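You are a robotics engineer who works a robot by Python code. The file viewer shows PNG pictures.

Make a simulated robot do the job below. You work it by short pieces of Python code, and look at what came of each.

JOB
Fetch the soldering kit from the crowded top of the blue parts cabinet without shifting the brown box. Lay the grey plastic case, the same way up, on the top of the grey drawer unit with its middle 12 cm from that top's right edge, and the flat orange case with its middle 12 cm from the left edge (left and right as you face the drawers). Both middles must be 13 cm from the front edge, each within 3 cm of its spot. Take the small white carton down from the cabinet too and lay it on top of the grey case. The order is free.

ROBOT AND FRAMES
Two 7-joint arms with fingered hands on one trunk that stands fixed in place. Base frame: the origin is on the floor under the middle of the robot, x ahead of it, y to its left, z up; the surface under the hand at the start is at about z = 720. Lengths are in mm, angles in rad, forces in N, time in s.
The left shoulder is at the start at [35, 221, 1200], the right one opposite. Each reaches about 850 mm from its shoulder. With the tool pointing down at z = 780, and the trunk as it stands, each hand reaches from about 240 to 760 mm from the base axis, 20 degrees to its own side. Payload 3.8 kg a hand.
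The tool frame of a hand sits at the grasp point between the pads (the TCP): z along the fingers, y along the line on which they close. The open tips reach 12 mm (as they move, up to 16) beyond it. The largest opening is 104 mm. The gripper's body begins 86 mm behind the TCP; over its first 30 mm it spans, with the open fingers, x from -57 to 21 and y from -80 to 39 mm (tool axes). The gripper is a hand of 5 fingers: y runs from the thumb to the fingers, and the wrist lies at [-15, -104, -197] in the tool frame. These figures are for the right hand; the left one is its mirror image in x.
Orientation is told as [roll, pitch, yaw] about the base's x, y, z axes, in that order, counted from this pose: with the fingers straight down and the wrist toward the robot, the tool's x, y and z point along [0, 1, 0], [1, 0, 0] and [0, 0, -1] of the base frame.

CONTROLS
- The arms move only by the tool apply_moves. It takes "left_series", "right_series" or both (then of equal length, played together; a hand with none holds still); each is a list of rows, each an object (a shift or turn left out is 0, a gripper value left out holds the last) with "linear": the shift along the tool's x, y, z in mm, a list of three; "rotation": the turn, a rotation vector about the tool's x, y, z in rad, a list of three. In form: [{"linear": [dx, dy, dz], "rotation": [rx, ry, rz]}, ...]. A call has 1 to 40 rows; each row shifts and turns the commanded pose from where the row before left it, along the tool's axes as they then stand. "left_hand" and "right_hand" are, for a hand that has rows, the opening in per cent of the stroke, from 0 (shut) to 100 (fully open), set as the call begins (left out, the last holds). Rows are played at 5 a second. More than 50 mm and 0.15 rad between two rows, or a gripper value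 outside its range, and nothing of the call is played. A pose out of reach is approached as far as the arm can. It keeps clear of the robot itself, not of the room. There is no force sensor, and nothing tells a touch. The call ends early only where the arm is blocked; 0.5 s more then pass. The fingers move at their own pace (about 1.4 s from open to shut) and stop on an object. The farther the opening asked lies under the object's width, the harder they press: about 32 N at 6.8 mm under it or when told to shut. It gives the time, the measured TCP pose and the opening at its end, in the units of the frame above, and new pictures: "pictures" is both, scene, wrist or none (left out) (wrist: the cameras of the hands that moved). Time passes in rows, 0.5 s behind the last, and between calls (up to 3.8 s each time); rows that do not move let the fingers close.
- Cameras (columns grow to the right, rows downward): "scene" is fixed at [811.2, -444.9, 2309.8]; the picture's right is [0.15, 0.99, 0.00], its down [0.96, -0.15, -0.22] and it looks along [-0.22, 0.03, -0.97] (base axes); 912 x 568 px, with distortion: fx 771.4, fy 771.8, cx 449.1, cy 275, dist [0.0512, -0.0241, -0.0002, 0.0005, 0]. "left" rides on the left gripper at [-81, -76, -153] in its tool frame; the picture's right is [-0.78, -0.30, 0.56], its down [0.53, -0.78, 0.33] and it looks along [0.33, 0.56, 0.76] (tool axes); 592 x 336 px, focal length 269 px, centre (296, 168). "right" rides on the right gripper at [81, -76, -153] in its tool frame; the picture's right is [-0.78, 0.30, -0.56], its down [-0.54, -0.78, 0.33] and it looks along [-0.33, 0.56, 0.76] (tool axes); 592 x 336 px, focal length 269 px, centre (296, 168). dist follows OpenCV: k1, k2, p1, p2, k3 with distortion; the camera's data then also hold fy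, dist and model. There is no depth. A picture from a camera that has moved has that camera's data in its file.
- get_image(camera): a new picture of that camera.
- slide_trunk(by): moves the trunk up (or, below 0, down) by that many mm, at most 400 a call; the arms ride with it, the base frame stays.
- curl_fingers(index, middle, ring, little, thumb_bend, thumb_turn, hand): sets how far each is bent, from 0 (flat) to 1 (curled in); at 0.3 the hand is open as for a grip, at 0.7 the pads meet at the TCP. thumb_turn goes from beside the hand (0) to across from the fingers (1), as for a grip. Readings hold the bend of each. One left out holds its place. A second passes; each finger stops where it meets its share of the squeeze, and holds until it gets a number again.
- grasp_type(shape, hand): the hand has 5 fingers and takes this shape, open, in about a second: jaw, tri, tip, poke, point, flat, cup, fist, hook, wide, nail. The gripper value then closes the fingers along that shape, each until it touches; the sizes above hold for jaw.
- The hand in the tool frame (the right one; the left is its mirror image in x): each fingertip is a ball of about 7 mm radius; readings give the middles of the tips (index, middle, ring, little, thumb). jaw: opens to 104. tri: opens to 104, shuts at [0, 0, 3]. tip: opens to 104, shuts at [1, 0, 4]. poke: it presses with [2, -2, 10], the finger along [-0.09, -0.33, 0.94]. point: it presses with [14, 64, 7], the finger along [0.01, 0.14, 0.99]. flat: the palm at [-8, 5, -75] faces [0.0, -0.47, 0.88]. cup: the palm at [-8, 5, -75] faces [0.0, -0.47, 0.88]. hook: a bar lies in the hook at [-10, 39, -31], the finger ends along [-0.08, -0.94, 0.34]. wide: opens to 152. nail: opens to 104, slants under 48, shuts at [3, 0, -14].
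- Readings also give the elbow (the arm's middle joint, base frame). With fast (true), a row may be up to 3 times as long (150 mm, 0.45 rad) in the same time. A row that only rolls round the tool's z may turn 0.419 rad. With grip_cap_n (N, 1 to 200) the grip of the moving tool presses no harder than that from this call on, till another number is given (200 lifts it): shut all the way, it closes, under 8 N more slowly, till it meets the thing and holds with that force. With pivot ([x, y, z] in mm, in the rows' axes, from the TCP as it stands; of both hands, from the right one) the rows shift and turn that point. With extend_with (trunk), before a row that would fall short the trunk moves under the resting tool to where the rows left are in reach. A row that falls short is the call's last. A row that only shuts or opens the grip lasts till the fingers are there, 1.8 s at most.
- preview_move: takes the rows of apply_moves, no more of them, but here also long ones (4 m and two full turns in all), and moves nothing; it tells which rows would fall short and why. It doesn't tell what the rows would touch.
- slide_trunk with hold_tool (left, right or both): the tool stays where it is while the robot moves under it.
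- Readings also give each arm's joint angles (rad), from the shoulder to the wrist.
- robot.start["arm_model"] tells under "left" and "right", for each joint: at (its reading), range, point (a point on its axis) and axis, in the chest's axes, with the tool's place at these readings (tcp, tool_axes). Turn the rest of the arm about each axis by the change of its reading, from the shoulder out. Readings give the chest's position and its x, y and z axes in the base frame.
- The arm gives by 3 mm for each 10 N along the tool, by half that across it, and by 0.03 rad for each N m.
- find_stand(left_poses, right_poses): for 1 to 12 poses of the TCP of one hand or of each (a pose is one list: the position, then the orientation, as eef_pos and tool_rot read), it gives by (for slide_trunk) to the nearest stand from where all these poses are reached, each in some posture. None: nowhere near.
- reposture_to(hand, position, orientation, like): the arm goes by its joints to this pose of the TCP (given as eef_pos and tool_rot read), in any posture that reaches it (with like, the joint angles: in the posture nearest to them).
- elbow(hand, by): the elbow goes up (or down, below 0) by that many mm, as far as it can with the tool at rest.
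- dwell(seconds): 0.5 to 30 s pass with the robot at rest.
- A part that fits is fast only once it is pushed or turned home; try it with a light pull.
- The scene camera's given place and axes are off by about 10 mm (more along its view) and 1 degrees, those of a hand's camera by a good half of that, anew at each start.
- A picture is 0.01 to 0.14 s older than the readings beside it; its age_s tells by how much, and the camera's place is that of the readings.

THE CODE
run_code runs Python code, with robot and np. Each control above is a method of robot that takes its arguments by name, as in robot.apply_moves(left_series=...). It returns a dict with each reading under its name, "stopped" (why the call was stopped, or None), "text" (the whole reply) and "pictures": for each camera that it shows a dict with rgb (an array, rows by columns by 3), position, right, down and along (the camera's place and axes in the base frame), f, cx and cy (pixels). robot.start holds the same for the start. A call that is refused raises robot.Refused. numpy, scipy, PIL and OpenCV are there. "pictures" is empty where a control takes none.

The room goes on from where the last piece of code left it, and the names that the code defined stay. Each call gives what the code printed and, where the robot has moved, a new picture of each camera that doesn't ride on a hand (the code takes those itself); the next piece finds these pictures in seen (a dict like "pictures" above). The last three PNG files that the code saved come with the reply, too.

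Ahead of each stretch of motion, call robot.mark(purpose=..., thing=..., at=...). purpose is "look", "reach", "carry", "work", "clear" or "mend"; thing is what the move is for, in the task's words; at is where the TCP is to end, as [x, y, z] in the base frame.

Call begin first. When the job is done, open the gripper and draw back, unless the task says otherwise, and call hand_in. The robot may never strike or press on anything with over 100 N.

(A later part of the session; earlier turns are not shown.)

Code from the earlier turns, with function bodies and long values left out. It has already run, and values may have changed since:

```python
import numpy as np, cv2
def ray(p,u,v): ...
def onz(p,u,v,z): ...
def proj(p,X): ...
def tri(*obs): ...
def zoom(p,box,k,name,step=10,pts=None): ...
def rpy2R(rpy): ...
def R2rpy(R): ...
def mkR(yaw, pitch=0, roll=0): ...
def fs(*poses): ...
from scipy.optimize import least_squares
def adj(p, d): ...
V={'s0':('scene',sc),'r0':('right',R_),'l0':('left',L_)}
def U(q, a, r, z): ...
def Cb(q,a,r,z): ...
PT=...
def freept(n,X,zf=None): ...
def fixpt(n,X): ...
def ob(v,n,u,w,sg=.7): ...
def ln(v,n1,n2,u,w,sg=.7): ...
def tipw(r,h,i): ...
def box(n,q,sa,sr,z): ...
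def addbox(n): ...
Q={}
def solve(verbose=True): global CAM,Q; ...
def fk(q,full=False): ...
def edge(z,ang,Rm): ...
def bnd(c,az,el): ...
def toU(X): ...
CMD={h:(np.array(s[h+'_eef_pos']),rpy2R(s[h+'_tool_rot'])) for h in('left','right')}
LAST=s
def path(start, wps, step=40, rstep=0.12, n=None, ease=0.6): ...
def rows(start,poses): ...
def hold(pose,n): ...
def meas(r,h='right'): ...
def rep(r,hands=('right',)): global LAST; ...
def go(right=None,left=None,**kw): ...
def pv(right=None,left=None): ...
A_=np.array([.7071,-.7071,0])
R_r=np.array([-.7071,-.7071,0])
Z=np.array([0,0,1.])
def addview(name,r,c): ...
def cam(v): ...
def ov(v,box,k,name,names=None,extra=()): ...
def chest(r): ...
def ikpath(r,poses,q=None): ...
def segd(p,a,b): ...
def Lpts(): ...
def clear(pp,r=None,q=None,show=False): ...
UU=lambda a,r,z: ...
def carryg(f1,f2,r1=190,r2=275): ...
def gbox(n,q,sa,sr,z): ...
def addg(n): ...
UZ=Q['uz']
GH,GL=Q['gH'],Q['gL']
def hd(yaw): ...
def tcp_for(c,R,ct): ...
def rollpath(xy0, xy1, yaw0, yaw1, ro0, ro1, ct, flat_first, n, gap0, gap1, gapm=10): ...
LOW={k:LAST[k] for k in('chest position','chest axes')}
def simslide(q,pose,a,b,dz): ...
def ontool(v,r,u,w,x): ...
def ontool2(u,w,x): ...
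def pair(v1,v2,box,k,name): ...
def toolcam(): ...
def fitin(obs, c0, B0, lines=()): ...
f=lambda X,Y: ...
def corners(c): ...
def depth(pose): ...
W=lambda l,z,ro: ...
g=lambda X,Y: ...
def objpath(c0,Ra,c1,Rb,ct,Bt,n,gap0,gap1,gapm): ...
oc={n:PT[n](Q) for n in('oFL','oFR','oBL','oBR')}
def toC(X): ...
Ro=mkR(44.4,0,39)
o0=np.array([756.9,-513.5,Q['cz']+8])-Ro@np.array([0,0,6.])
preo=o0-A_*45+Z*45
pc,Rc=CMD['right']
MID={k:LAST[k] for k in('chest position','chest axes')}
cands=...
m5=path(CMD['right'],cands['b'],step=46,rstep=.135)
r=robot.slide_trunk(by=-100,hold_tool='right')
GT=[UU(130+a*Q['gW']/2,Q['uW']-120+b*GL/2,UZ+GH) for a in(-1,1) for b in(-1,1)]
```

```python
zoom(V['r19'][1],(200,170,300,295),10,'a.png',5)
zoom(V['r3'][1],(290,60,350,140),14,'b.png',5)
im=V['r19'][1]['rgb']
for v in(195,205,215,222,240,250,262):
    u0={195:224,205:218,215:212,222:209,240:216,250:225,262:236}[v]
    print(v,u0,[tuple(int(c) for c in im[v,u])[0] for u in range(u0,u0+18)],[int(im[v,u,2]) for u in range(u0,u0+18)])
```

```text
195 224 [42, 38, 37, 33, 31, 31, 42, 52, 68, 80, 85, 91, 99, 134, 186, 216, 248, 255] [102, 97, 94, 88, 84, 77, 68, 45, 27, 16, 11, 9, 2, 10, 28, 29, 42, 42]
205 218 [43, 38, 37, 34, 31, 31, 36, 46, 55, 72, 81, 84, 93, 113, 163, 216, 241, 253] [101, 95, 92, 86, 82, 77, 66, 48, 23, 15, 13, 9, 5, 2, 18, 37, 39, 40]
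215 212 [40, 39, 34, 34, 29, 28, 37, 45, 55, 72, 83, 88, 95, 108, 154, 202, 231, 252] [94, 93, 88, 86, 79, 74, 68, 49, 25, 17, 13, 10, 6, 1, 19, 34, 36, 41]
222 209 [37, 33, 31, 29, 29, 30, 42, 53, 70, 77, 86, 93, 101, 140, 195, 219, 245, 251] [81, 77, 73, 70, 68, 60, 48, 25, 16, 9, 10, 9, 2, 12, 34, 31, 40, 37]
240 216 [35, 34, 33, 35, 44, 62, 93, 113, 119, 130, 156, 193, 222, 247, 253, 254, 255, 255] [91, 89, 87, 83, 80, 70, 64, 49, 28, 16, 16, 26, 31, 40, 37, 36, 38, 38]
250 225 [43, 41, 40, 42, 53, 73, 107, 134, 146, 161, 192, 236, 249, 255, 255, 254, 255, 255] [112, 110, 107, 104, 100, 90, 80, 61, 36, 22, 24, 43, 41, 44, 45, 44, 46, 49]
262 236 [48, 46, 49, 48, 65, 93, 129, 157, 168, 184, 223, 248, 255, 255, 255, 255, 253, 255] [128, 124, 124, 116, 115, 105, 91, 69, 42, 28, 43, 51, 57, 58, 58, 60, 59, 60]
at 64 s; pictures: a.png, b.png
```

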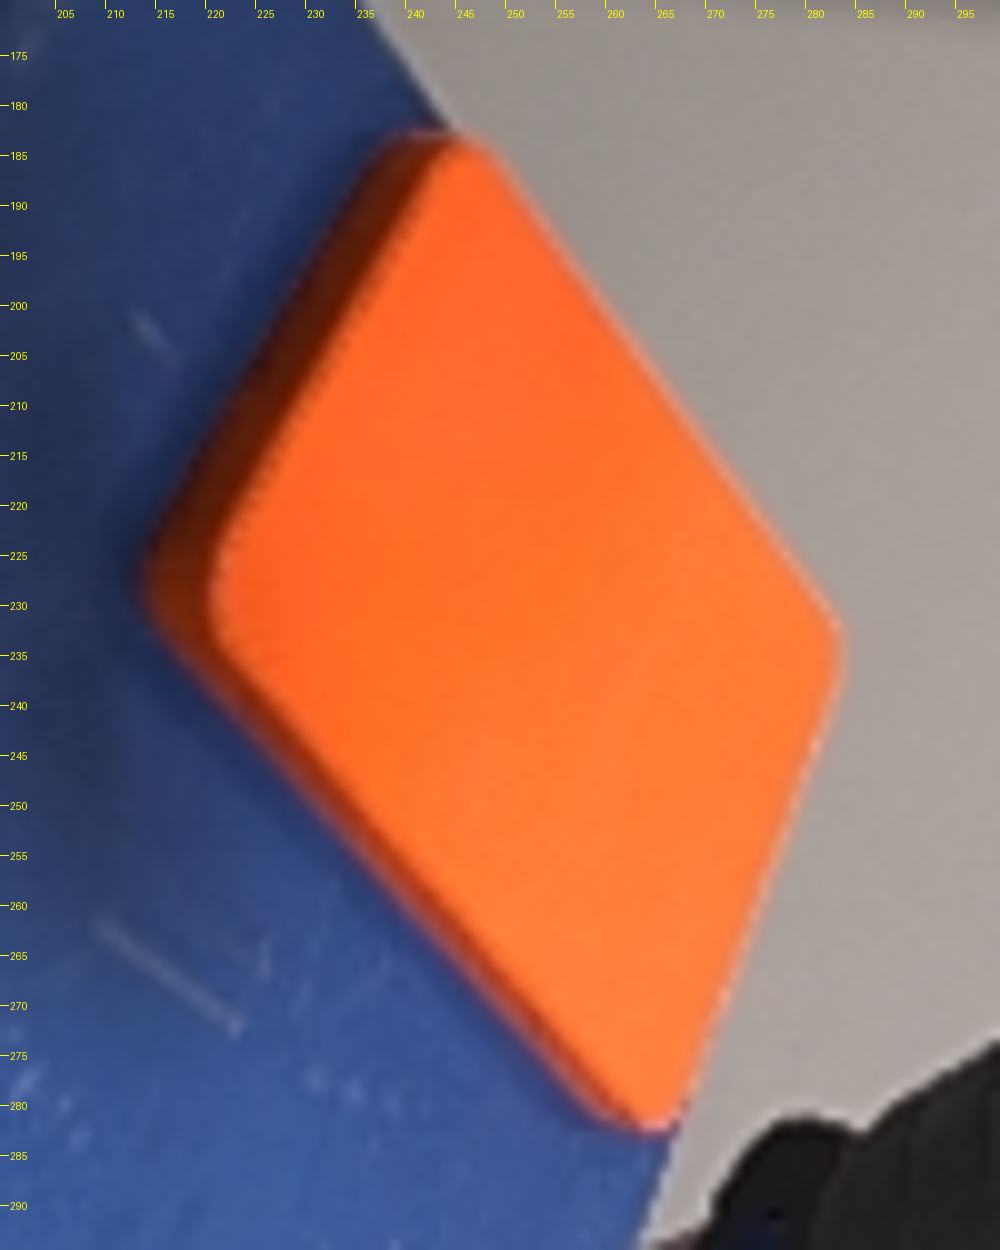

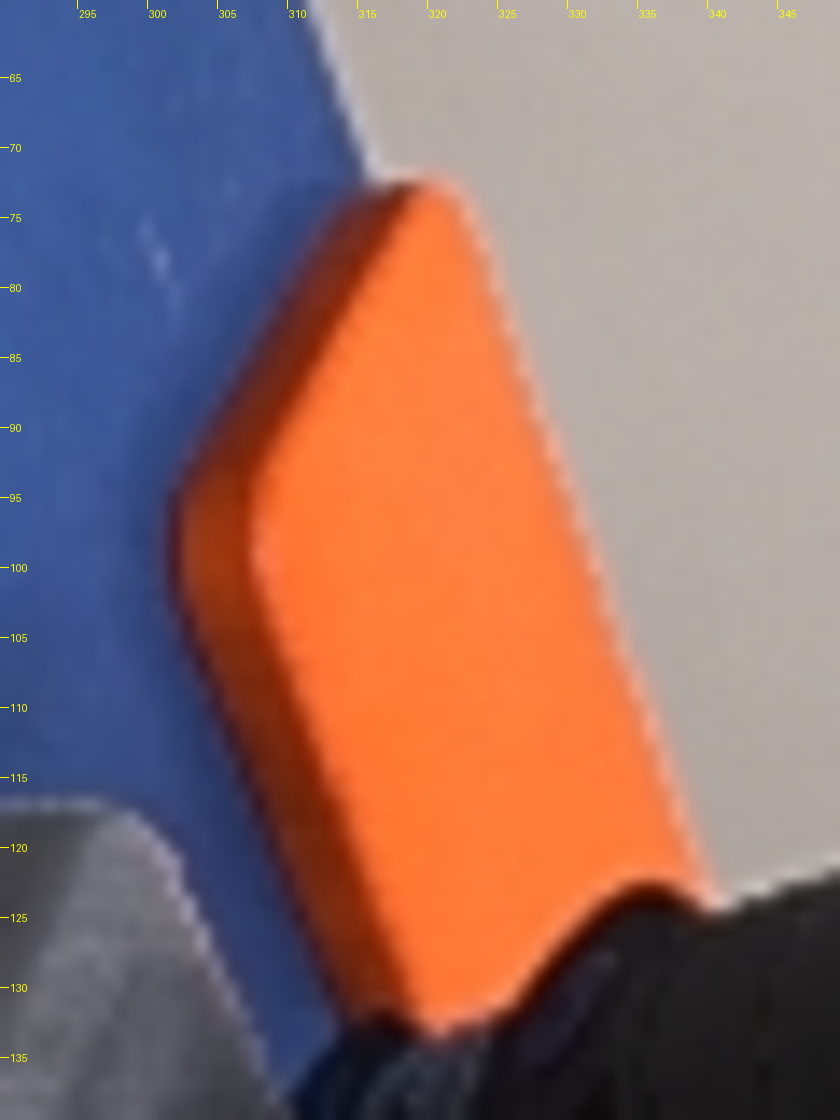

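```python
for n in('oFL','oFR','oBL','oBR'): PT[n+'b']=lambda q,n=n:np.array([q[n+'x'],q[n+'y'],q['cz']])
for v,b,t in((195,230.8,237.8),(205,224.9,231.9),(215,218.9,226.1)):
    ln('r19','oFLb','oFRb',b,v,.3);ln('r19','oFL','oFR',t,v,.3)
for v,b,t in((240,221.6,226.6),(250,230.8,235),(262,241.8,245.6)):
    ln('r19','oFRb','oBRb',b,v,.4);ln('r19','oFR','oBR',t,v,.4)
ln('r19','oFL','oBL',253,190,.4);ln('r19','oFL','oBL',279,225.7,.4);ln('r19','oBL','oBR',281,245,.4);ln('r19','oBL','oBR',270,275,.4)
ln('r19','cFL','cBL',237,170.5,.4);ln('r19','cFL','cBL',222,149,.6);ln('r19','cBL','cBR',263.3,293,.5);ln('r19','cBL','cBR',249.5,335,.5);ob('r19','d2',253.3,308.5,.7)
for v,b,t in((80,309.8,314.7),(88,305.3,310.4)): ln('r3','oFLb','oFRb',b,v,.4);ln('r3','oFL','oFR',t,v,.4)
for v,b,t in((110,305.3,311.3),(125,311,316.5)): ln('r3','oFRb','oBRb',b,v,.4);ln('r3','oFR','oBR',t,v,.4)
ln('r3','oFL','oBL',324.5,80,.5);ln('r3','oFL','oBL',339.3,120,.5);ln('r3','cFL','cBL',312,61,.5)
solve()
for n in('oFL','oFR','oBL','oBR'):print(n,PT[n](Q),toC(PT[n](Q)))
```

```text
scene0 2.7±3.1; scene1 20.5±3.4; scene2 0.8±2.4; scene3 0.0±0.1; scene4 -0.4±0.1; scene5 -0.1±0.1; right0 -0.3±0.8; right1 0.3±0.7; right2 1.5±0.8; right3 -0.1±0.1; right4 -0.1±0.1; right5 -0.1±0.1; left0 0.5±1.7; left1 -1.6±2.1; left2 -3.5±1.6; left3 -0.0±0.2; left4 -0.1±0.2; left5 -0.0±0.1; ux 500.7±0.9; uy -206.9±0.9; uz 723.8±1.1; uth -44.8±0.1; uW 416.3±1.1; uD 544.8±1.4; ca 308.7±0.9; cl 9.8±0.8; cW 396.5±1.0; cD 156.2±0.8; cz 1021.7±0.9; cth 0.2±0.2; d1x 600.9±0.8; d1y -647.8±0.7; d2x 760.3±0.9; d2y -588.4±0.7; gx 655.6±0.8; gy -580.4±0.7; gth -44.5±0.3; gW 82.4±0.5; gL 113.5±0.7; gH 28.2±0.4; wx 715.4±0.9; wy -636.6±0.7; wth -46.6±0.4; wW 76.5±0.5; wL 20.0±0.5; wH 13.6±0.7; bx 557.7±1.1; by -690.5±1.0; bth -48.3±0.3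; bW 98.4±1.4; bL 128.0±0.9; bH 99.0±3.8; oH 5.9±0.2; oFLx 737.4±0.8; oFLy -459.6±0.6; oFRx 702.6±0.8; oFRy -489.0±0.6; oBRx 773.9±1.0; oBRy -569.9±0.8; oBLx 815.3±1.0; oBLy -531.7±0.8; d3x 659.6±0.9; d3y -652.7±0.8; k0x 619.2±0.8; k0y -544.5±0.7; k1x 637.1±0.9; k1y -563.0±0.7; k2x 620.3±0.9; k2y -579.3±0.7; k3x 602.2±0.8; k3y -561.0±0.7; hx 564.3±0.9; hy -355.1±0.9; hth 93.9±0.4
res ('s0', 'cFL', 452, 380, 0.7) [ 0.  -1.6]
res ('s0', 'cBL', 395, 459, 0.7) [ 0.2 -1.7]
res ('r0', 'gFLb', 294.5, 139, 1) [-0.7  1.9]
res ('r2', 'cFL', 268.5, 105.5, 0.7) [1.8 0.1]
res ('r0', 'cFL', 'cFR', 322, 229, 0.7) 1.372049171749602
oFL [ 737.4 -459.6 1027.6] [37.3  2.8  5.9]
oFR [ 702.6 -489.  1027.6] [33.2 48.1  5.9]
oBL [ 815.3 -531.7 1027.6] [143.4  -0.7   5.9]
oBR [ 773.9 -569.9 1027.6] [140.8  55.6   5.9]
at 64 s; pictures: none, as the robot has not moved
```

```python
CZ=Q['cz']
fm=(PT['oFL'](Q)+PT['oFR'](Q))/2;bm=(PT['oBL'](Q)+PT['oBR'](Q))/2
oax=(bm-fm)/np.linalg.norm(bm-fm);oyaw=np.degrees(np.arctan2(oax[1],oax[0]))+90;oc0=fm+oax*54.5;oc0[2]=CZ;print(oc0,oyaw,np.linalg.norm(bm-fm))
oL=hd(oyaw)
Ro=mkR(oyaw,-2,39);o0=oc0+Z*7+oL*2-Ro@np.array([0.5,0,5.])
m6=path(CMD['right'],[(o0+Z*24-A_*12,Ro),(o0+Z*12,Ro)],step=18);clear(m6);pv(m6+[(o0-Z,Ro)])
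robot.mark(purpose='reach',thing='flat orange case',at=[float(x) for x in o0])
r=go(m6,right_hand=60,pictures='wrist');addview('r20',r,'right');print(r['right_fingertips'],r['right_bend'])
def tipsO(r,idx=(0,4)):
    for i in idx:
        d=tipw(r,'right',i)-oc0;print('tip',i,'along %.1f left %.1f up %.1f'%(d@oax,d@oL,d[2]))
tipsO(r)
ov('r20',(220,110,400,320),6,'a.png',[n for n in PT if n[0] in 'cod'],[tipw(r,'right',i) for i in(0,4)])
```

```text
[ 758.  -513.3 1021.7] 44.29812956846046 106.8292280932676
{'bottle': 338, 'bowl': 406, 'desk': 382, 'left': 142, 'lim': 9, 'err': 0} end elbow [ 305.1 -397.8 1125.3] [-47. 138.  67.  32. 118. -55. -73.] 5
every row is in reach
right fingertips at the last pose, as now bent (base frame): [[801.0, -472.0, 1029.0], [740.0, -495.0, 1075.0], [743.0, -502.0, 1091.0], [746.0, -506.0, 1103.0], [715.0, -551.0, 1033.0]]
t 67.9 stopped None
right [ 757.7 -511.  1044.2] err [ 0.  -1.2 -0.7] [-0.1 -0.1  0.1] w 61.9 elbow [303.3, -398.4, 1125.0] U [  -5.1  275.  1125. ] q [-0.829, 2.396, 1.171, 0.562, 2.061, -0.956, -1.269]
[[0.5, 37.6, 4.2], [-8.8, -3.9, -46.9], [-24.8, -6.8, -54.5], [-36.7, -7.8, -62.3], [0.1, -39.3, 2.7]] [0.46, 0.93, 0.95, 0.96, 0.46, 1.0]
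tip 0 along 1.1 left 38.8 up 17.9
tip 4 along -1.1 left -38.0 up 21.4
at 68 s; pictures: scene, a.png
```

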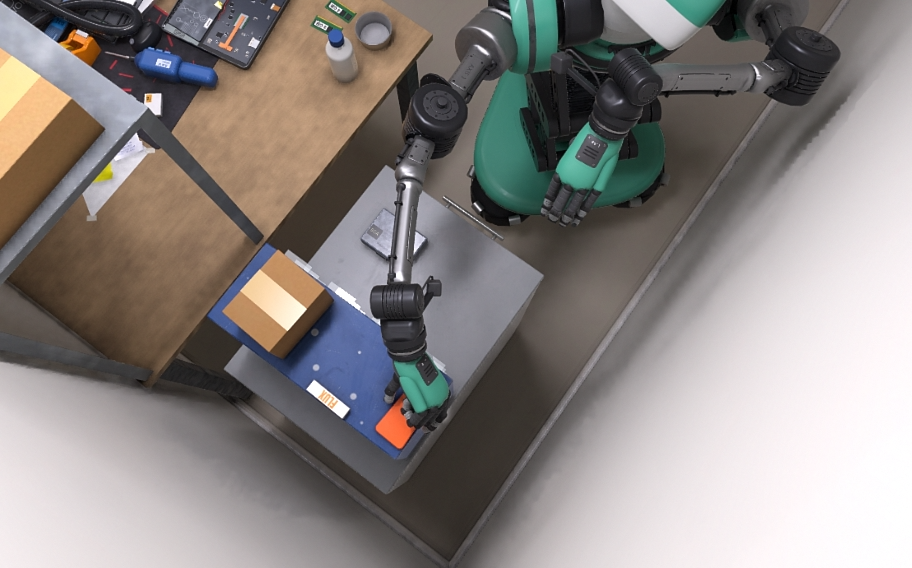

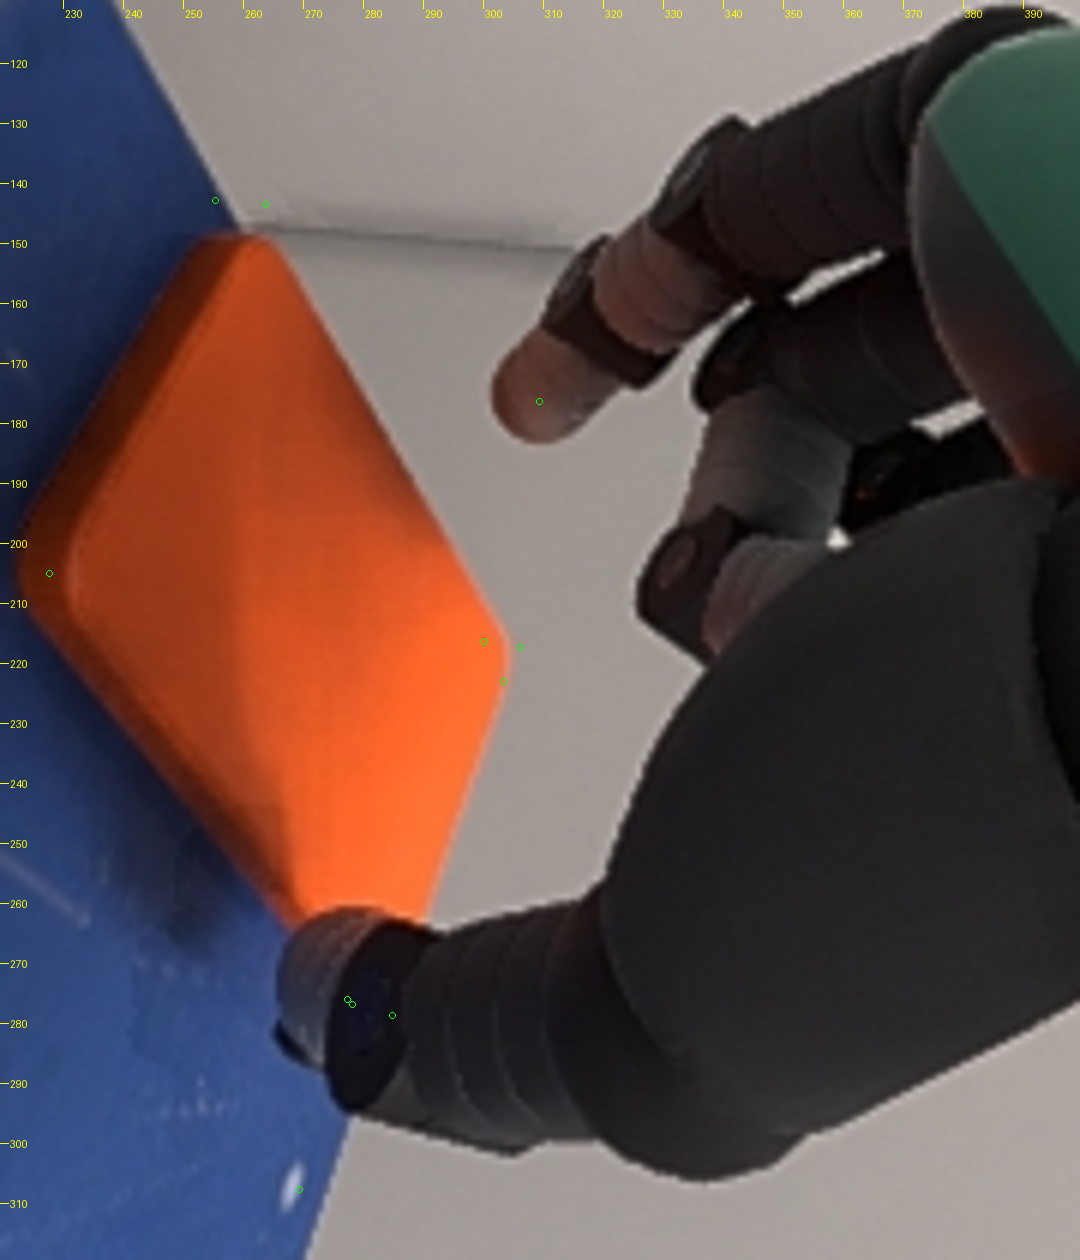

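```python
def edgepts(v,n1,n2,us=np.linspace(.15,.85,8),ch=None,w=3.5):
    # strongest colour step across the model's edge
    from scipy.ndimage import map_coordinates
    C=cam(v);im=V[v][1]['rgb'].astype(float);a,b=PT[n1](Q),PT[n2](Q);out=[]
    pa,pb=proj(C,a),proj(C,b);t=(pb-pa)/np.linalg.norm(pb-pa);nn=np.array([-t[1],t[0]])
    for u in us:
        p0=proj(C,a+(b-a)*u);ss=np.arange(-w,w+.01,.1)
        pr=np.mean([[map_coordinates(im[...,c],[(p0[1]+ss*nn[1]+k*t[1]),(p0[0]+ss*nn[0]+k*t[0])],order=3) for c in range(3)] for k in(-1.5,0,1.5)],axis=0)
        gr=np.linalg.norm(np.gradient(pr,axis=1),axis=0) if ch is None else np.abs(np.gradient(pr[ch]))
        i=np.argmax(gr);out.append((p0+ss[i]*nn,ss[i]))
    print(n1,n2,np.array([o[1] for o in out]));return [(n1,n2,*o[0]) for o in out]
E=edgepts('r20','oFL','oFR',ch=0)+edgepts('r20','oFLb','oFRb',ch=2)+edgepts('r20','oFL','oBL')+edgepts('r20','oBL','oBR',np.linspace(.2,.65,5))+edgepts('r20','oFRb','oBRb',np.linspace(.15,.65,6),ch=2)+edgepts('r20','cFL','cBL',np.linspace(.08,.2,4))+edgepts('r20','cFL','cFR',np.linspace(.03,.2,4))*0
def localfit(v,E,pts=()):
    C=cam(v)
    def res(x):
        r=[]
        for n1,n2,u,w in E:
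            o,d=ray(C,u,w);nn=np.cross(PT[n1](Q)+x-o,PT[n2](Q)+x-o);r.append(d@nn/np.linalg.norm(nn)*269)
        for n,u,w in pts:r+=list(proj(C,PT[n](Q)+x)-(u,w))
        return np.array(r)
    o=least_squares(res,np.zeros(3),loss='soft_l1',f_scale=.5);print('offset',o.x,'rms',np.std(o.fun));return o.x
off=localfit('r20',E,[('d2',268,307.3)])
```

```text
oFL oFR [-0.2  0.1  0.2  0.2  0.1  0.1  0.2  0.3]
oFLb oFRb [-0.9 -0.7 -0.7 -0.7 -0.8 -0.8 -0.7 -0.8]
oFL oBL [1.7 1.6 1.5 1.6 1.6 1.5 1.7 1.7]
oBL oBR [0.6 0.7 0.8 0.6 0.7]
oFRb oBRb [-0.3 -0.4 -0.5 -0.4 -0.4 -0.2]
cFL cBL [2.  2.  1.9 1.9]
cFL cFR [ 1.6 -3.4  2.3 -1.5]
offset [ 3.2 -1.6 -2.5] rms 0.417820463430291
at 68 s; pictures: none, as the robot has not moved
```

```python
o1=CMD['right'][0]-Z*14.5+oL*2
r=go(path(CMD['right'],[(o1,Ro)],n=4),pictures='wrist');addview('r21',r,'right');print(r['right_fingertips'],r['right_bend']);tipsO(r)
th=tipw(r,'right',4)
ov('r21',(220,110,400,320),6,'a.png',['oFL','oFR','oBL','oBR','d2'],[tipw(r,'right',0),th,np.r_[th[:2],CZ]])
```

```text
t 68.9 stopped None
right [ 759.5 -508.6 1030.1] err [ 0.4 -0.2 -0.3] [-0.2 -0.1  0.1] w 62.6 elbow [301.0, -406.3, 1121.8] U [  -1.1  282.2 1121.8] q [-0.836, 2.367, 1.159, 0.625, 2.049, -0.92, -1.243]
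[[0.5, 37.6, 4.2], [-8.8, -3.9, -46.9], [-24.8, -6.8, -54.5], [-36.7, -7.8, -62.3], [0.1, -39.3, 2.7]] [0.46, 0.93, 0.95, 0.96, 0.46, 1.0]
tip 0 along 0.7 left 41.8 up 3.8
tip 4 along -1.6 left -35.0 up 7.4
at 69 s; pictures: scene, a.png
```

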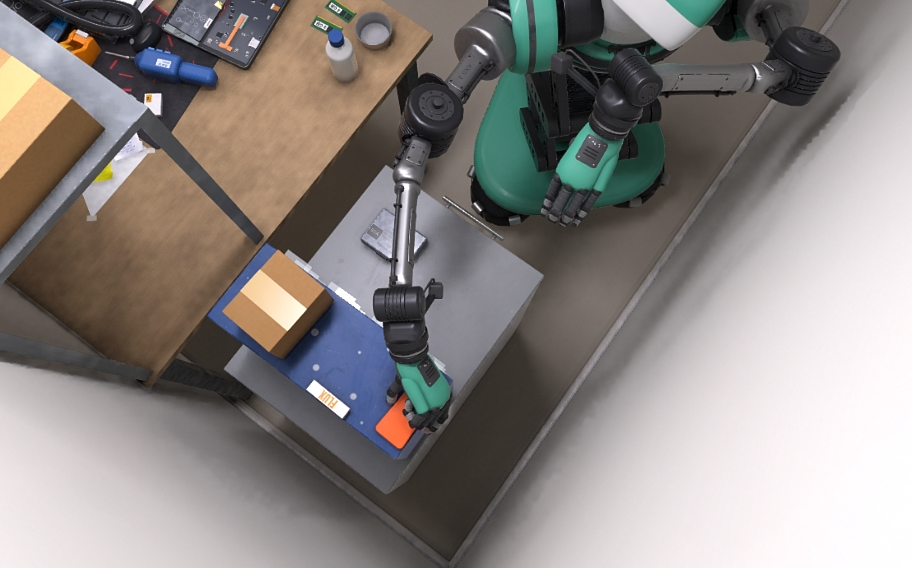

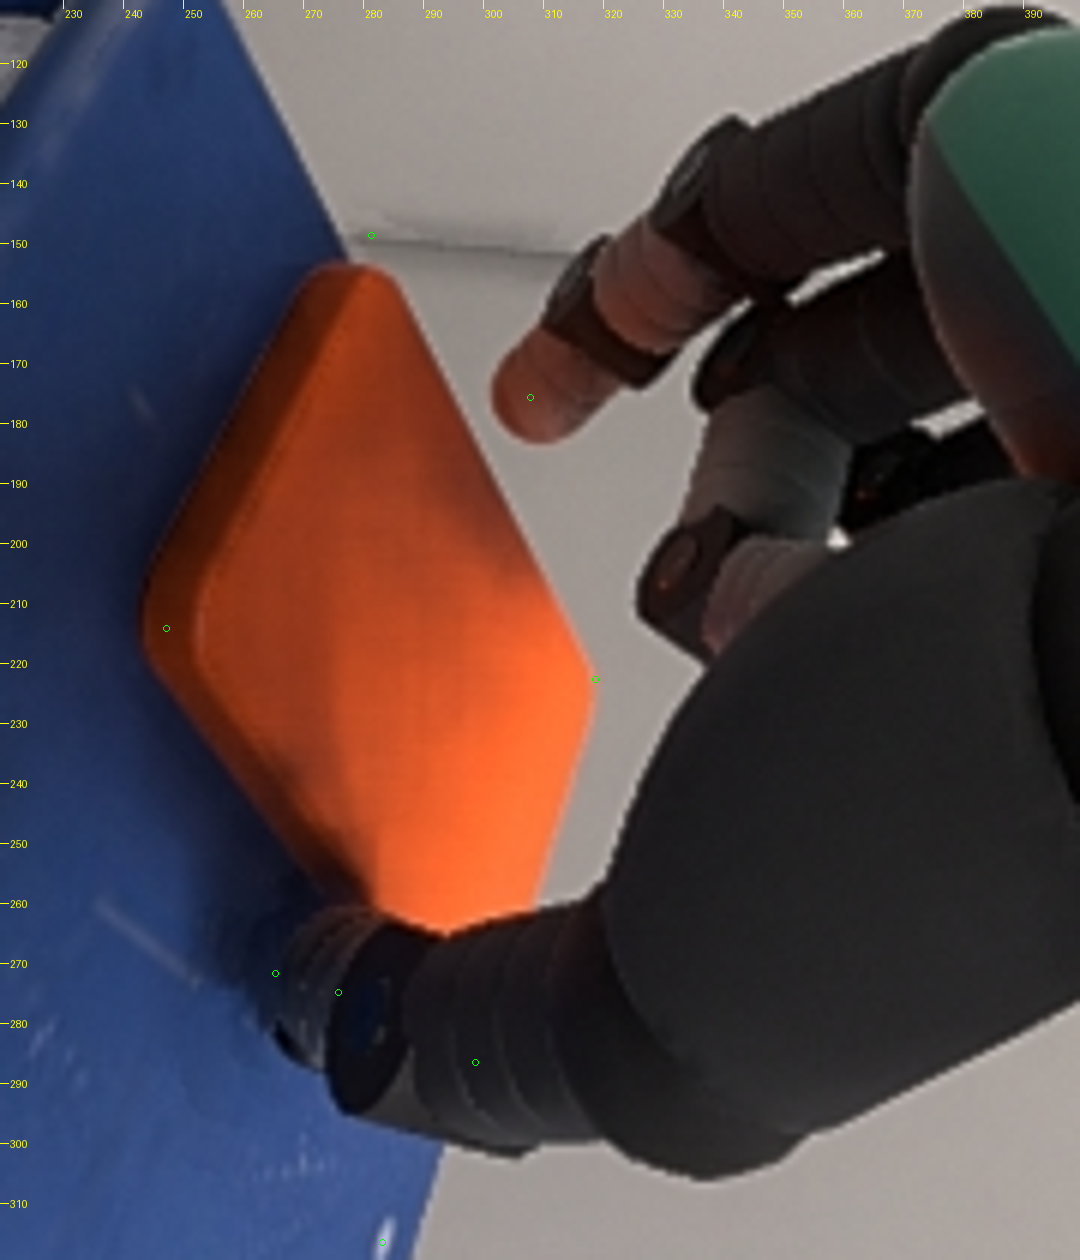

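```python
o1=o1-Z*1.3
r=go([(o1,Ro)])
r=go(hold(CMD['right'],3),right_hand=0,grip_cap_n=8,pictures='wrist');addview('r22',r,'right');print(r['right_fingertips'],r['right_bend']);tipsO(r)
pair('r21','r22',(225,130,365,320),5,'a.png')
```

```text
t 69.6 stopped None
right [ 759.3 -508.7 1029.7] err [ 0.2 -0.3  0.6] [-0.2 -0.1  0.1] w 62.6 elbow [301.0, -406.3, 1121.8] U [  -1.1  282.2 1121.8] q [-0.836, 2.365, 1.159, 0.627, 2.049, -0.918, -1.241]
t 71.5 stopped None
right [ 759.5 -508.4 1029.6] err [0.4 0.  0.5] [-0.2 -0.1  0.1] w 43.8 elbow [301.0, -406.3, 1121.8] U [  -1.1  282.2 1121.8] q [-0.836, 2.367, 1.159, 0.627, 2.049, -0.918, -1.241]
[[0.7, 28.4, 3.6], [-9.2, -2.6, -55.0], [-24.4, -7.4, -61.6], [-36.5, -7.8, -67.9], [-0.9, -33.3, 3.5]] [0.54, 0.98, 1.0, 1.0, 0.52, 1.0]
tip 0 along -0.2 left 32.7 up 3.9
tip 4 along -0.3 left -28.9 up 6.7
at 71 s; pictures: scene, a.png
```

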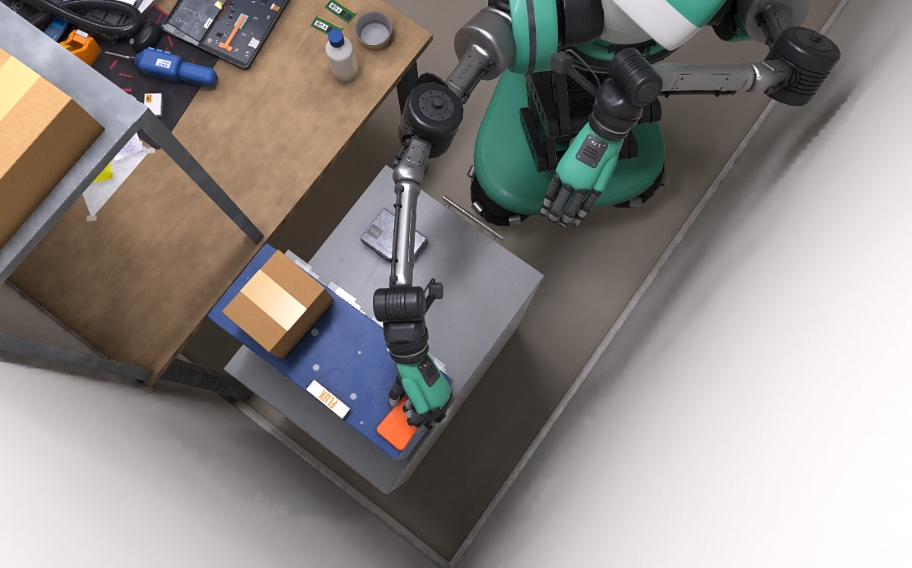

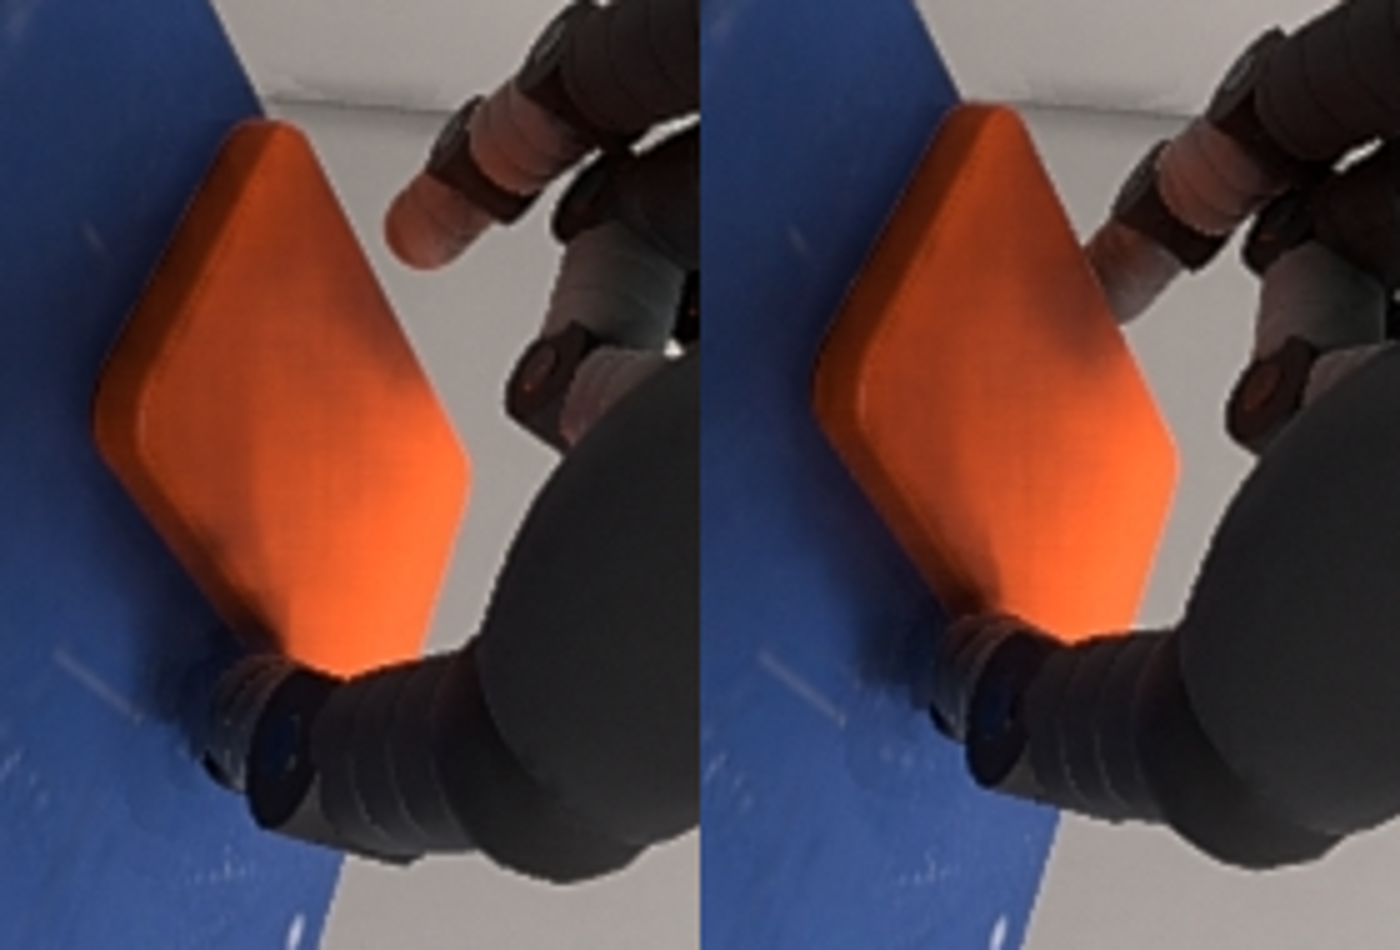

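```python
oput=UU(130,120,UZ+9)
robot.mark(purpose='carry',thing='flat orange case',at=[float(x) for x in oput])
r=go([(o1+Z*3,Ro),(o1+Z*8,Ro),(o1+Z*12+R_r*6-A_*4,Ro),(o1+Z*14+R_r*18-A_*12,Ro),(o1+Z*15+R_r*26-A_*17,Ro)],pictures='wrist');addview('r23',r,'right');print(r['right_fingertips'],r['right_bend'])
pair('r22','r23',(225,130,365,320),5,'a.png')
```

```text
t 73.0 stopped None
right [ 728.3 -516.7 1042.8] err [-0.4 -1.9 -1.3] [-0.2 -0.2  0.1] w 43.5 elbow [269.0, -434.6, 1127.6] U [  -3.9  324.8 1127.6] q [-0.717, 2.229, 1.112, 0.848, 1.972, -0.923, -1.148]
[[0.7, 28.4, 3.6], [-9.4, -3.2, -58.0], [-25.7, -4.5, -66.1], [-36.3, -5.8, -70.1], [0.1, -32.6, 2.9]] [0.54, 1.0, 1.0, 1.0, 0.52, 1.0]
at 73 s; pictures: scene, a.png
```

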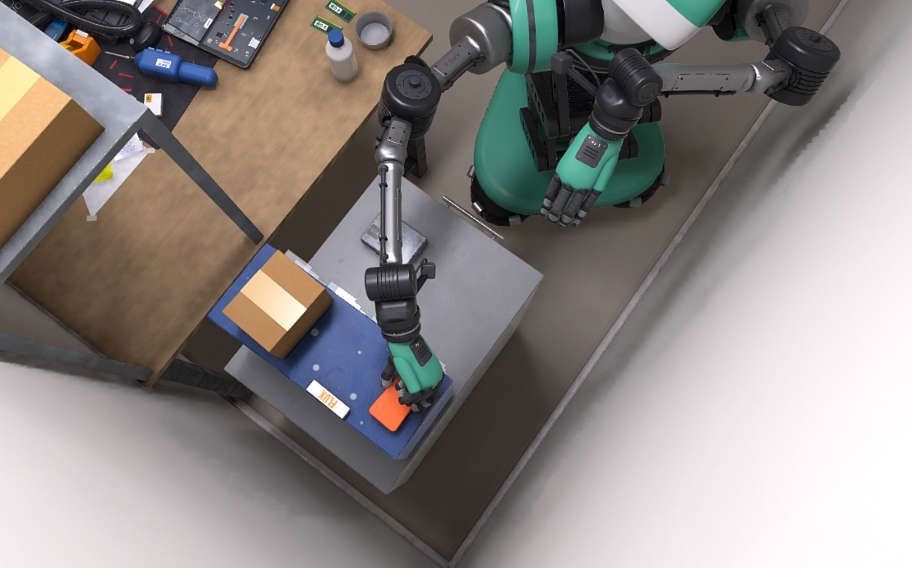

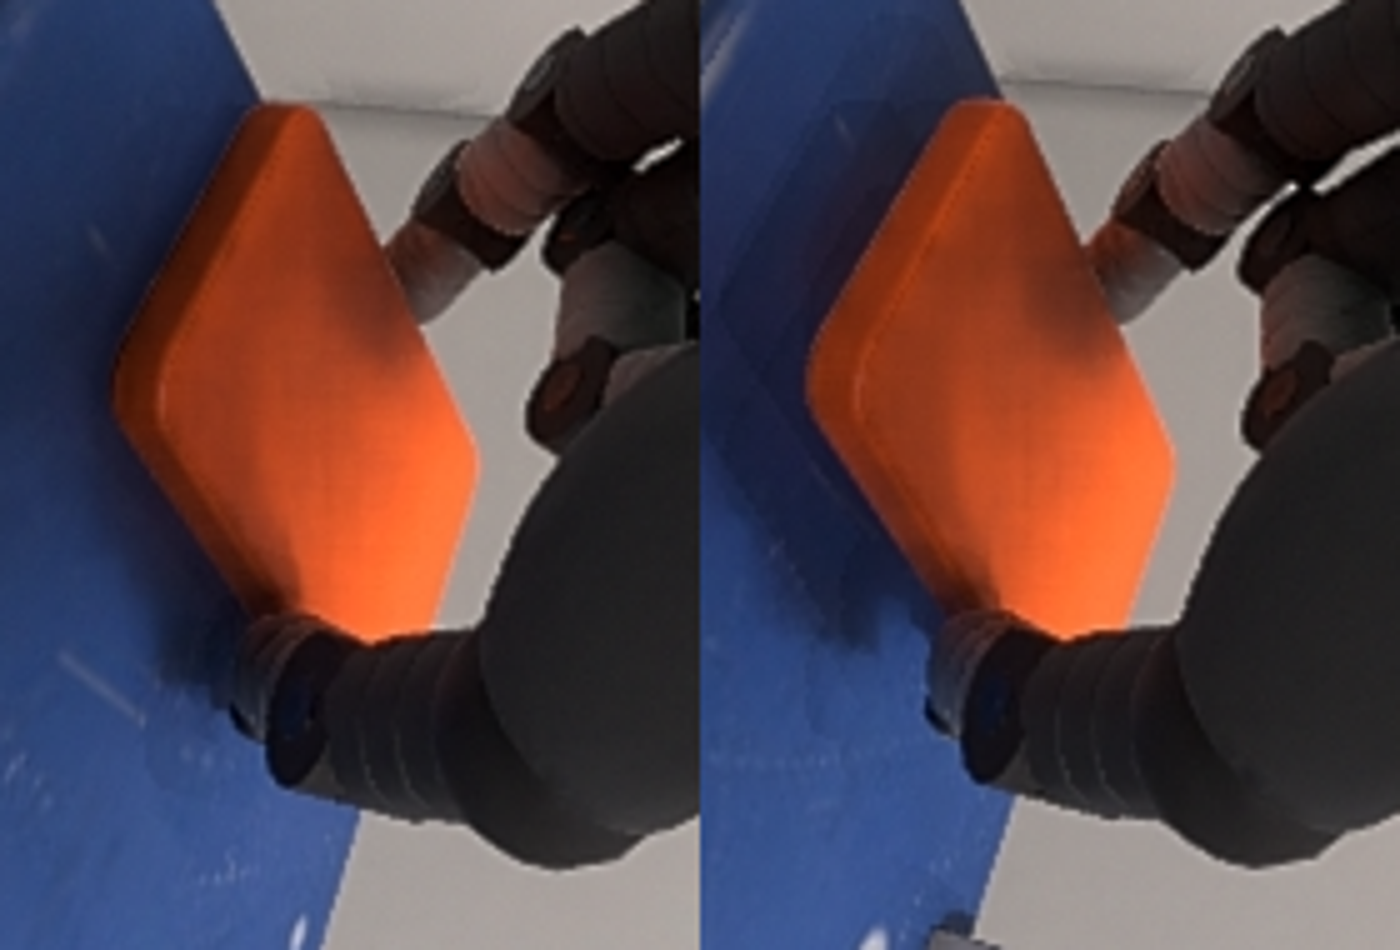

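```python
addview('r23b',robot.get_image(camera='right'),'right')
pc,Rc=CMD['right'];u0=toU(pc);print(u0)
ocin=Ro.T@(oc0+oL*2-oax*1.1-meas(dict(right_eef_pos=[759.5,-508.4,1029.6],right_tool_rot=R2rpy(Ro)))[0]);print(ocin)
Rq=mkR(45.2,0,39)
oput=UU(130,120,UZ)-Rq@ocin;oput[2]=UZ+10;print(oput,toU(oput))
m7=path(CMD['right'],[(UU(310,110,1058),Rc),(UU(225,130,1045),Rc),(UU(175,135,930),Rq),(oput+Z*55+R_r*3,Rq),(oput+Z*16,Rq)],step=30,ease=.85)
q=clear(m7,show=True);pv(m7)
pair('r23','r23b',(225,130,365,320),5,'a.png')
```

```text
[ 378.8   57.7 1044.1]
[ 3.9 -2.2  7.1]
[ 508.9 -381.   733.2] [128.6 117.8 733.2]
[ 372.3   64.  1046.7] elbow [ 256.6 -442.2 1129.6] q [-39. 126.  63.  52. 112. -53. -64.] {'bottle': 321, 'bowl': 391, 'desk': 365, 'left': 167, 'lim': 21, 'err': 0}
[ 354.4   79.3 1052.3] elbow [ 231.8 -459.  1129.3] q [-35. 121.  61.  60. 108. -54. -60.] {'bottle': 299, 'bowl': 373, 'desk': 354, 'left': 161, 'lim': 26, 'err': 0}
[ 331.1   96.3 1056.7] elbow [ 204.4 -475.5 1123.8] q [-29. 115.  60.  70. 103. -56. -55.] {'bottle': 274, 'bowl': 352, 'desk': 340, 'left': 155, 'lim': 32, 'err': 0}
[ 306.6  112.  1058. ] elbow [ 179.5 -488.9 1112.7] q [-24. 109.  59.  79.  99. -58. -51.] {'bottle': 247, 'bowl': 328, 'desk': 322, 'left': 152, 'lim': 38, 'err': 0}
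[ 279.2  121.6 1056. ] elbow [ 158.9 -498.8 1098.2] q [-21. 104.  59.  87.  94. -61. -47.] {'bottle': 221, 'bowl': 305, 'desk': 304, 'left': 147, 'lim': 43, 'err': 0}
[ 250.8  126.7 1051.8] elbow [ 142.6 -505.5 1082.5] q [-18.  99.  59.  95.  90. -64. -42.] {'bottle': 198, 'bowl': 283, 'desk': 286, 'left': 141, 'lim': 48, 'err': 0}
[ 223.   130.3 1044. ] elbow [ 129.  -510.2 1065.5] q [-16.  95.  59. 103.  87. -66. -38.] {'bottle': 176, 'bowl': 262, 'desk': 267, 'left': 123, 'lim': 41, 'err': 0}
[ 205.5  133.1 1021.4] elbow [ 115.7 -513.3 1044.2] q [-16.  90.  59. 109.  84. -66. -37.] {'bottle': 150, 'bowl': 237, 'desk': 245, 'left': 113, 'lim': 35, 'err': 0}
[194.9 134.7 994.3] elbow [ 103.5 -514.3 1024.2] q [-17.  85.  58. 114.  81. -65. -36.] {'bottle': 127, 'bowl': 214, 'desk': 225, 'left': 115, 'lim': 30, 'err': 0}
[186.4 135.4 966.4] elbow [  91.8 -513.6 1006.5] q [-19.  81.  57. 118.  78. -62. -36.] {'bottle': 107, 'bowl': 192, 'desk': 207, 'left': 122, 'lim': 26, 'err': 0}
[177.9 135.3 938.5] elbow [  80.7 -511.8  991.7] q [-21.  78.  55. 121.  75. -60. -35.] {'bottle': 89, 'bowl': 174, 'desk': 192, 'left': 133, 'lim': 23, 'err': 0}
[167.8 133.8 911.2] elbow [  70.9 -509.5  980.3] q [-23.  75.  53. 124.  71. -58. -33.] {'bottle': 76, 'bowl': 159, 'desk': 180, 'left': 145, 'lim': 20, 'err': 0}
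[156.5 131.1 884.4] elbow [  62.1 -507.1  971.6] q [-25.  73.  50. 127.  67. -55. -31.] {'bottle': 65, 'bowl': 147, 'desk': 172, 'left': 158, 'lim': 17, 'err': 0}
[145.6 127.8 857.5] elbow [  54.9 -504.9  965.4] q [-27.  71.  47. 129.  62. -52. -29.] {'bottle': 57, 'bowl': 138, 'desk': 165, 'left': 166, 'lim': 15, 'err': 0}
[136.2 124.5 830.1] elbow [  50.  -503.3  961.5] q [-28.  71.  44. 130.  56. -49. -26.] {'bottle': 52, 'bowl': 132, 'desk': 162, 'left': 178, 'lim': 14, 'err': 0}
[129.9 121.7 801.8] elbow [  48.2 -502.6  959.8] q [-30.  70.  39. 130.  50. -45. -22.] {'bottle': 50, 'bowl': 129, 'desk': 160, 'left': 194, 'lim': 14, 'err': 0}
[128.  119.7 772.8] elbow [  50.4 -503.   960. ] q [-30.  71.  33. 129.  44. -41. -18.] {'bottle': 51, 'bowl': 131, 'desk': 160, 'left': 213, 'lim': 15, 'err': 0}
[128.3 118.1 753.6] elbow [  54.9 -503.9  961.1] q [-29.  72.  29. 128.  40. -38. -15.] {'bottle': 54, 'bowl': 134, 'desk': 161, 'left': 226, 'lim': 16, 'err': 0}
[128.6 117.8 749.2] elbow [  56.1 -504.1  961.4] q [-29.  73.  28. 127.  39. -38. -15.] {'bottle': 55, 'bowl': 135, 'desk': 161, 'left': 229, 'lim': 17, 'err': 0}
{'bottle': 50, 'bowl': 129, 'desk': 160, 'left': 113, 'lim': 14, 'err': 0} end elbow [  56.1 -504.1  961.4] [-29.  73.  28. 127.  39. -38. -15.] 19
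every row is in reach
right fingertips at the last pose, as now bent (base frame): [[531.0, -363.0, 746.0], [486.0, -362.0, 800.0], [491.0, -368.0, 817.0], [494.0, -374.0, 827.0], [487.0, -406.0, 747.0]]
at 73 s; pictures: scene, a.png
```

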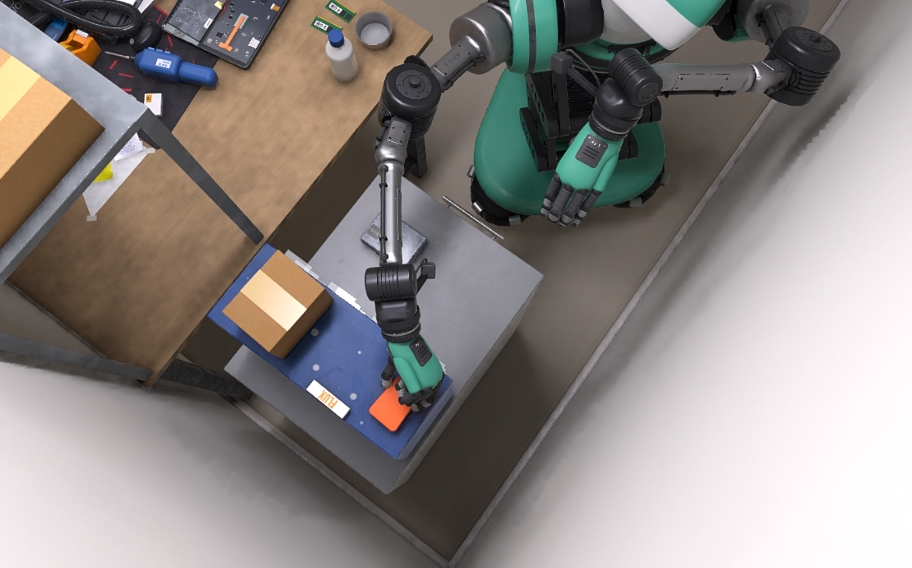

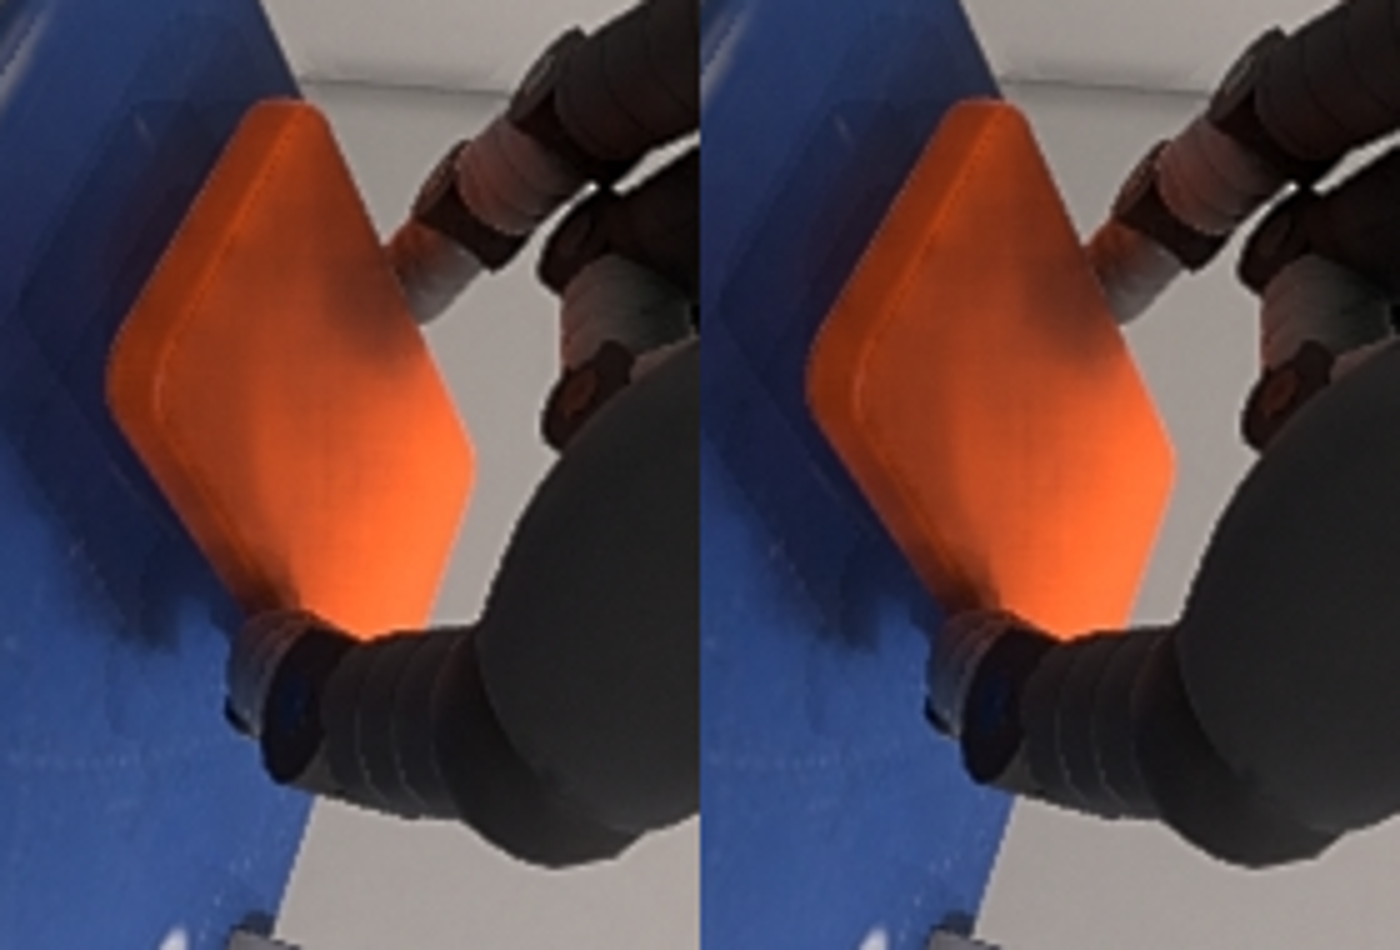

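```python
r=go(m7,pictures='wrist');addview('r24',r,'right');print(r['right_fingertips'],r['right_bend'],[round(tipw(r,'right',i)[2]-Q['uz'],1) for i in(0,4)])
pair('r23b','r24',(225,130,365,320),5,'a.png')
```

```text
t 77.2 stopped None
right [ 509.6 -381.3  749.6] err [ 0.7 -0.3  0.4] [-0.1 -0.1 -0.1] w 24.9 elbow [57.4, -506.3, 958.6] U [-103.5  524.8  958.6] q [-0.506, 1.265, 0.501, 2.231, 0.682, -0.663, -0.25]
[[1.1, 14.5, 2.8], [-10.1, -4.3, -53.1], [-24.7, -6.9, -61.3], [-36.3, -8.0, -65.7], [0.4, -19.3, 2.2]] [0.64, 0.97, 0.99, 0.99, 0.59, 1.0] [np.float64(23.0), np.float64(23.9)]
at 77 s; pictures: scene, a.png
```

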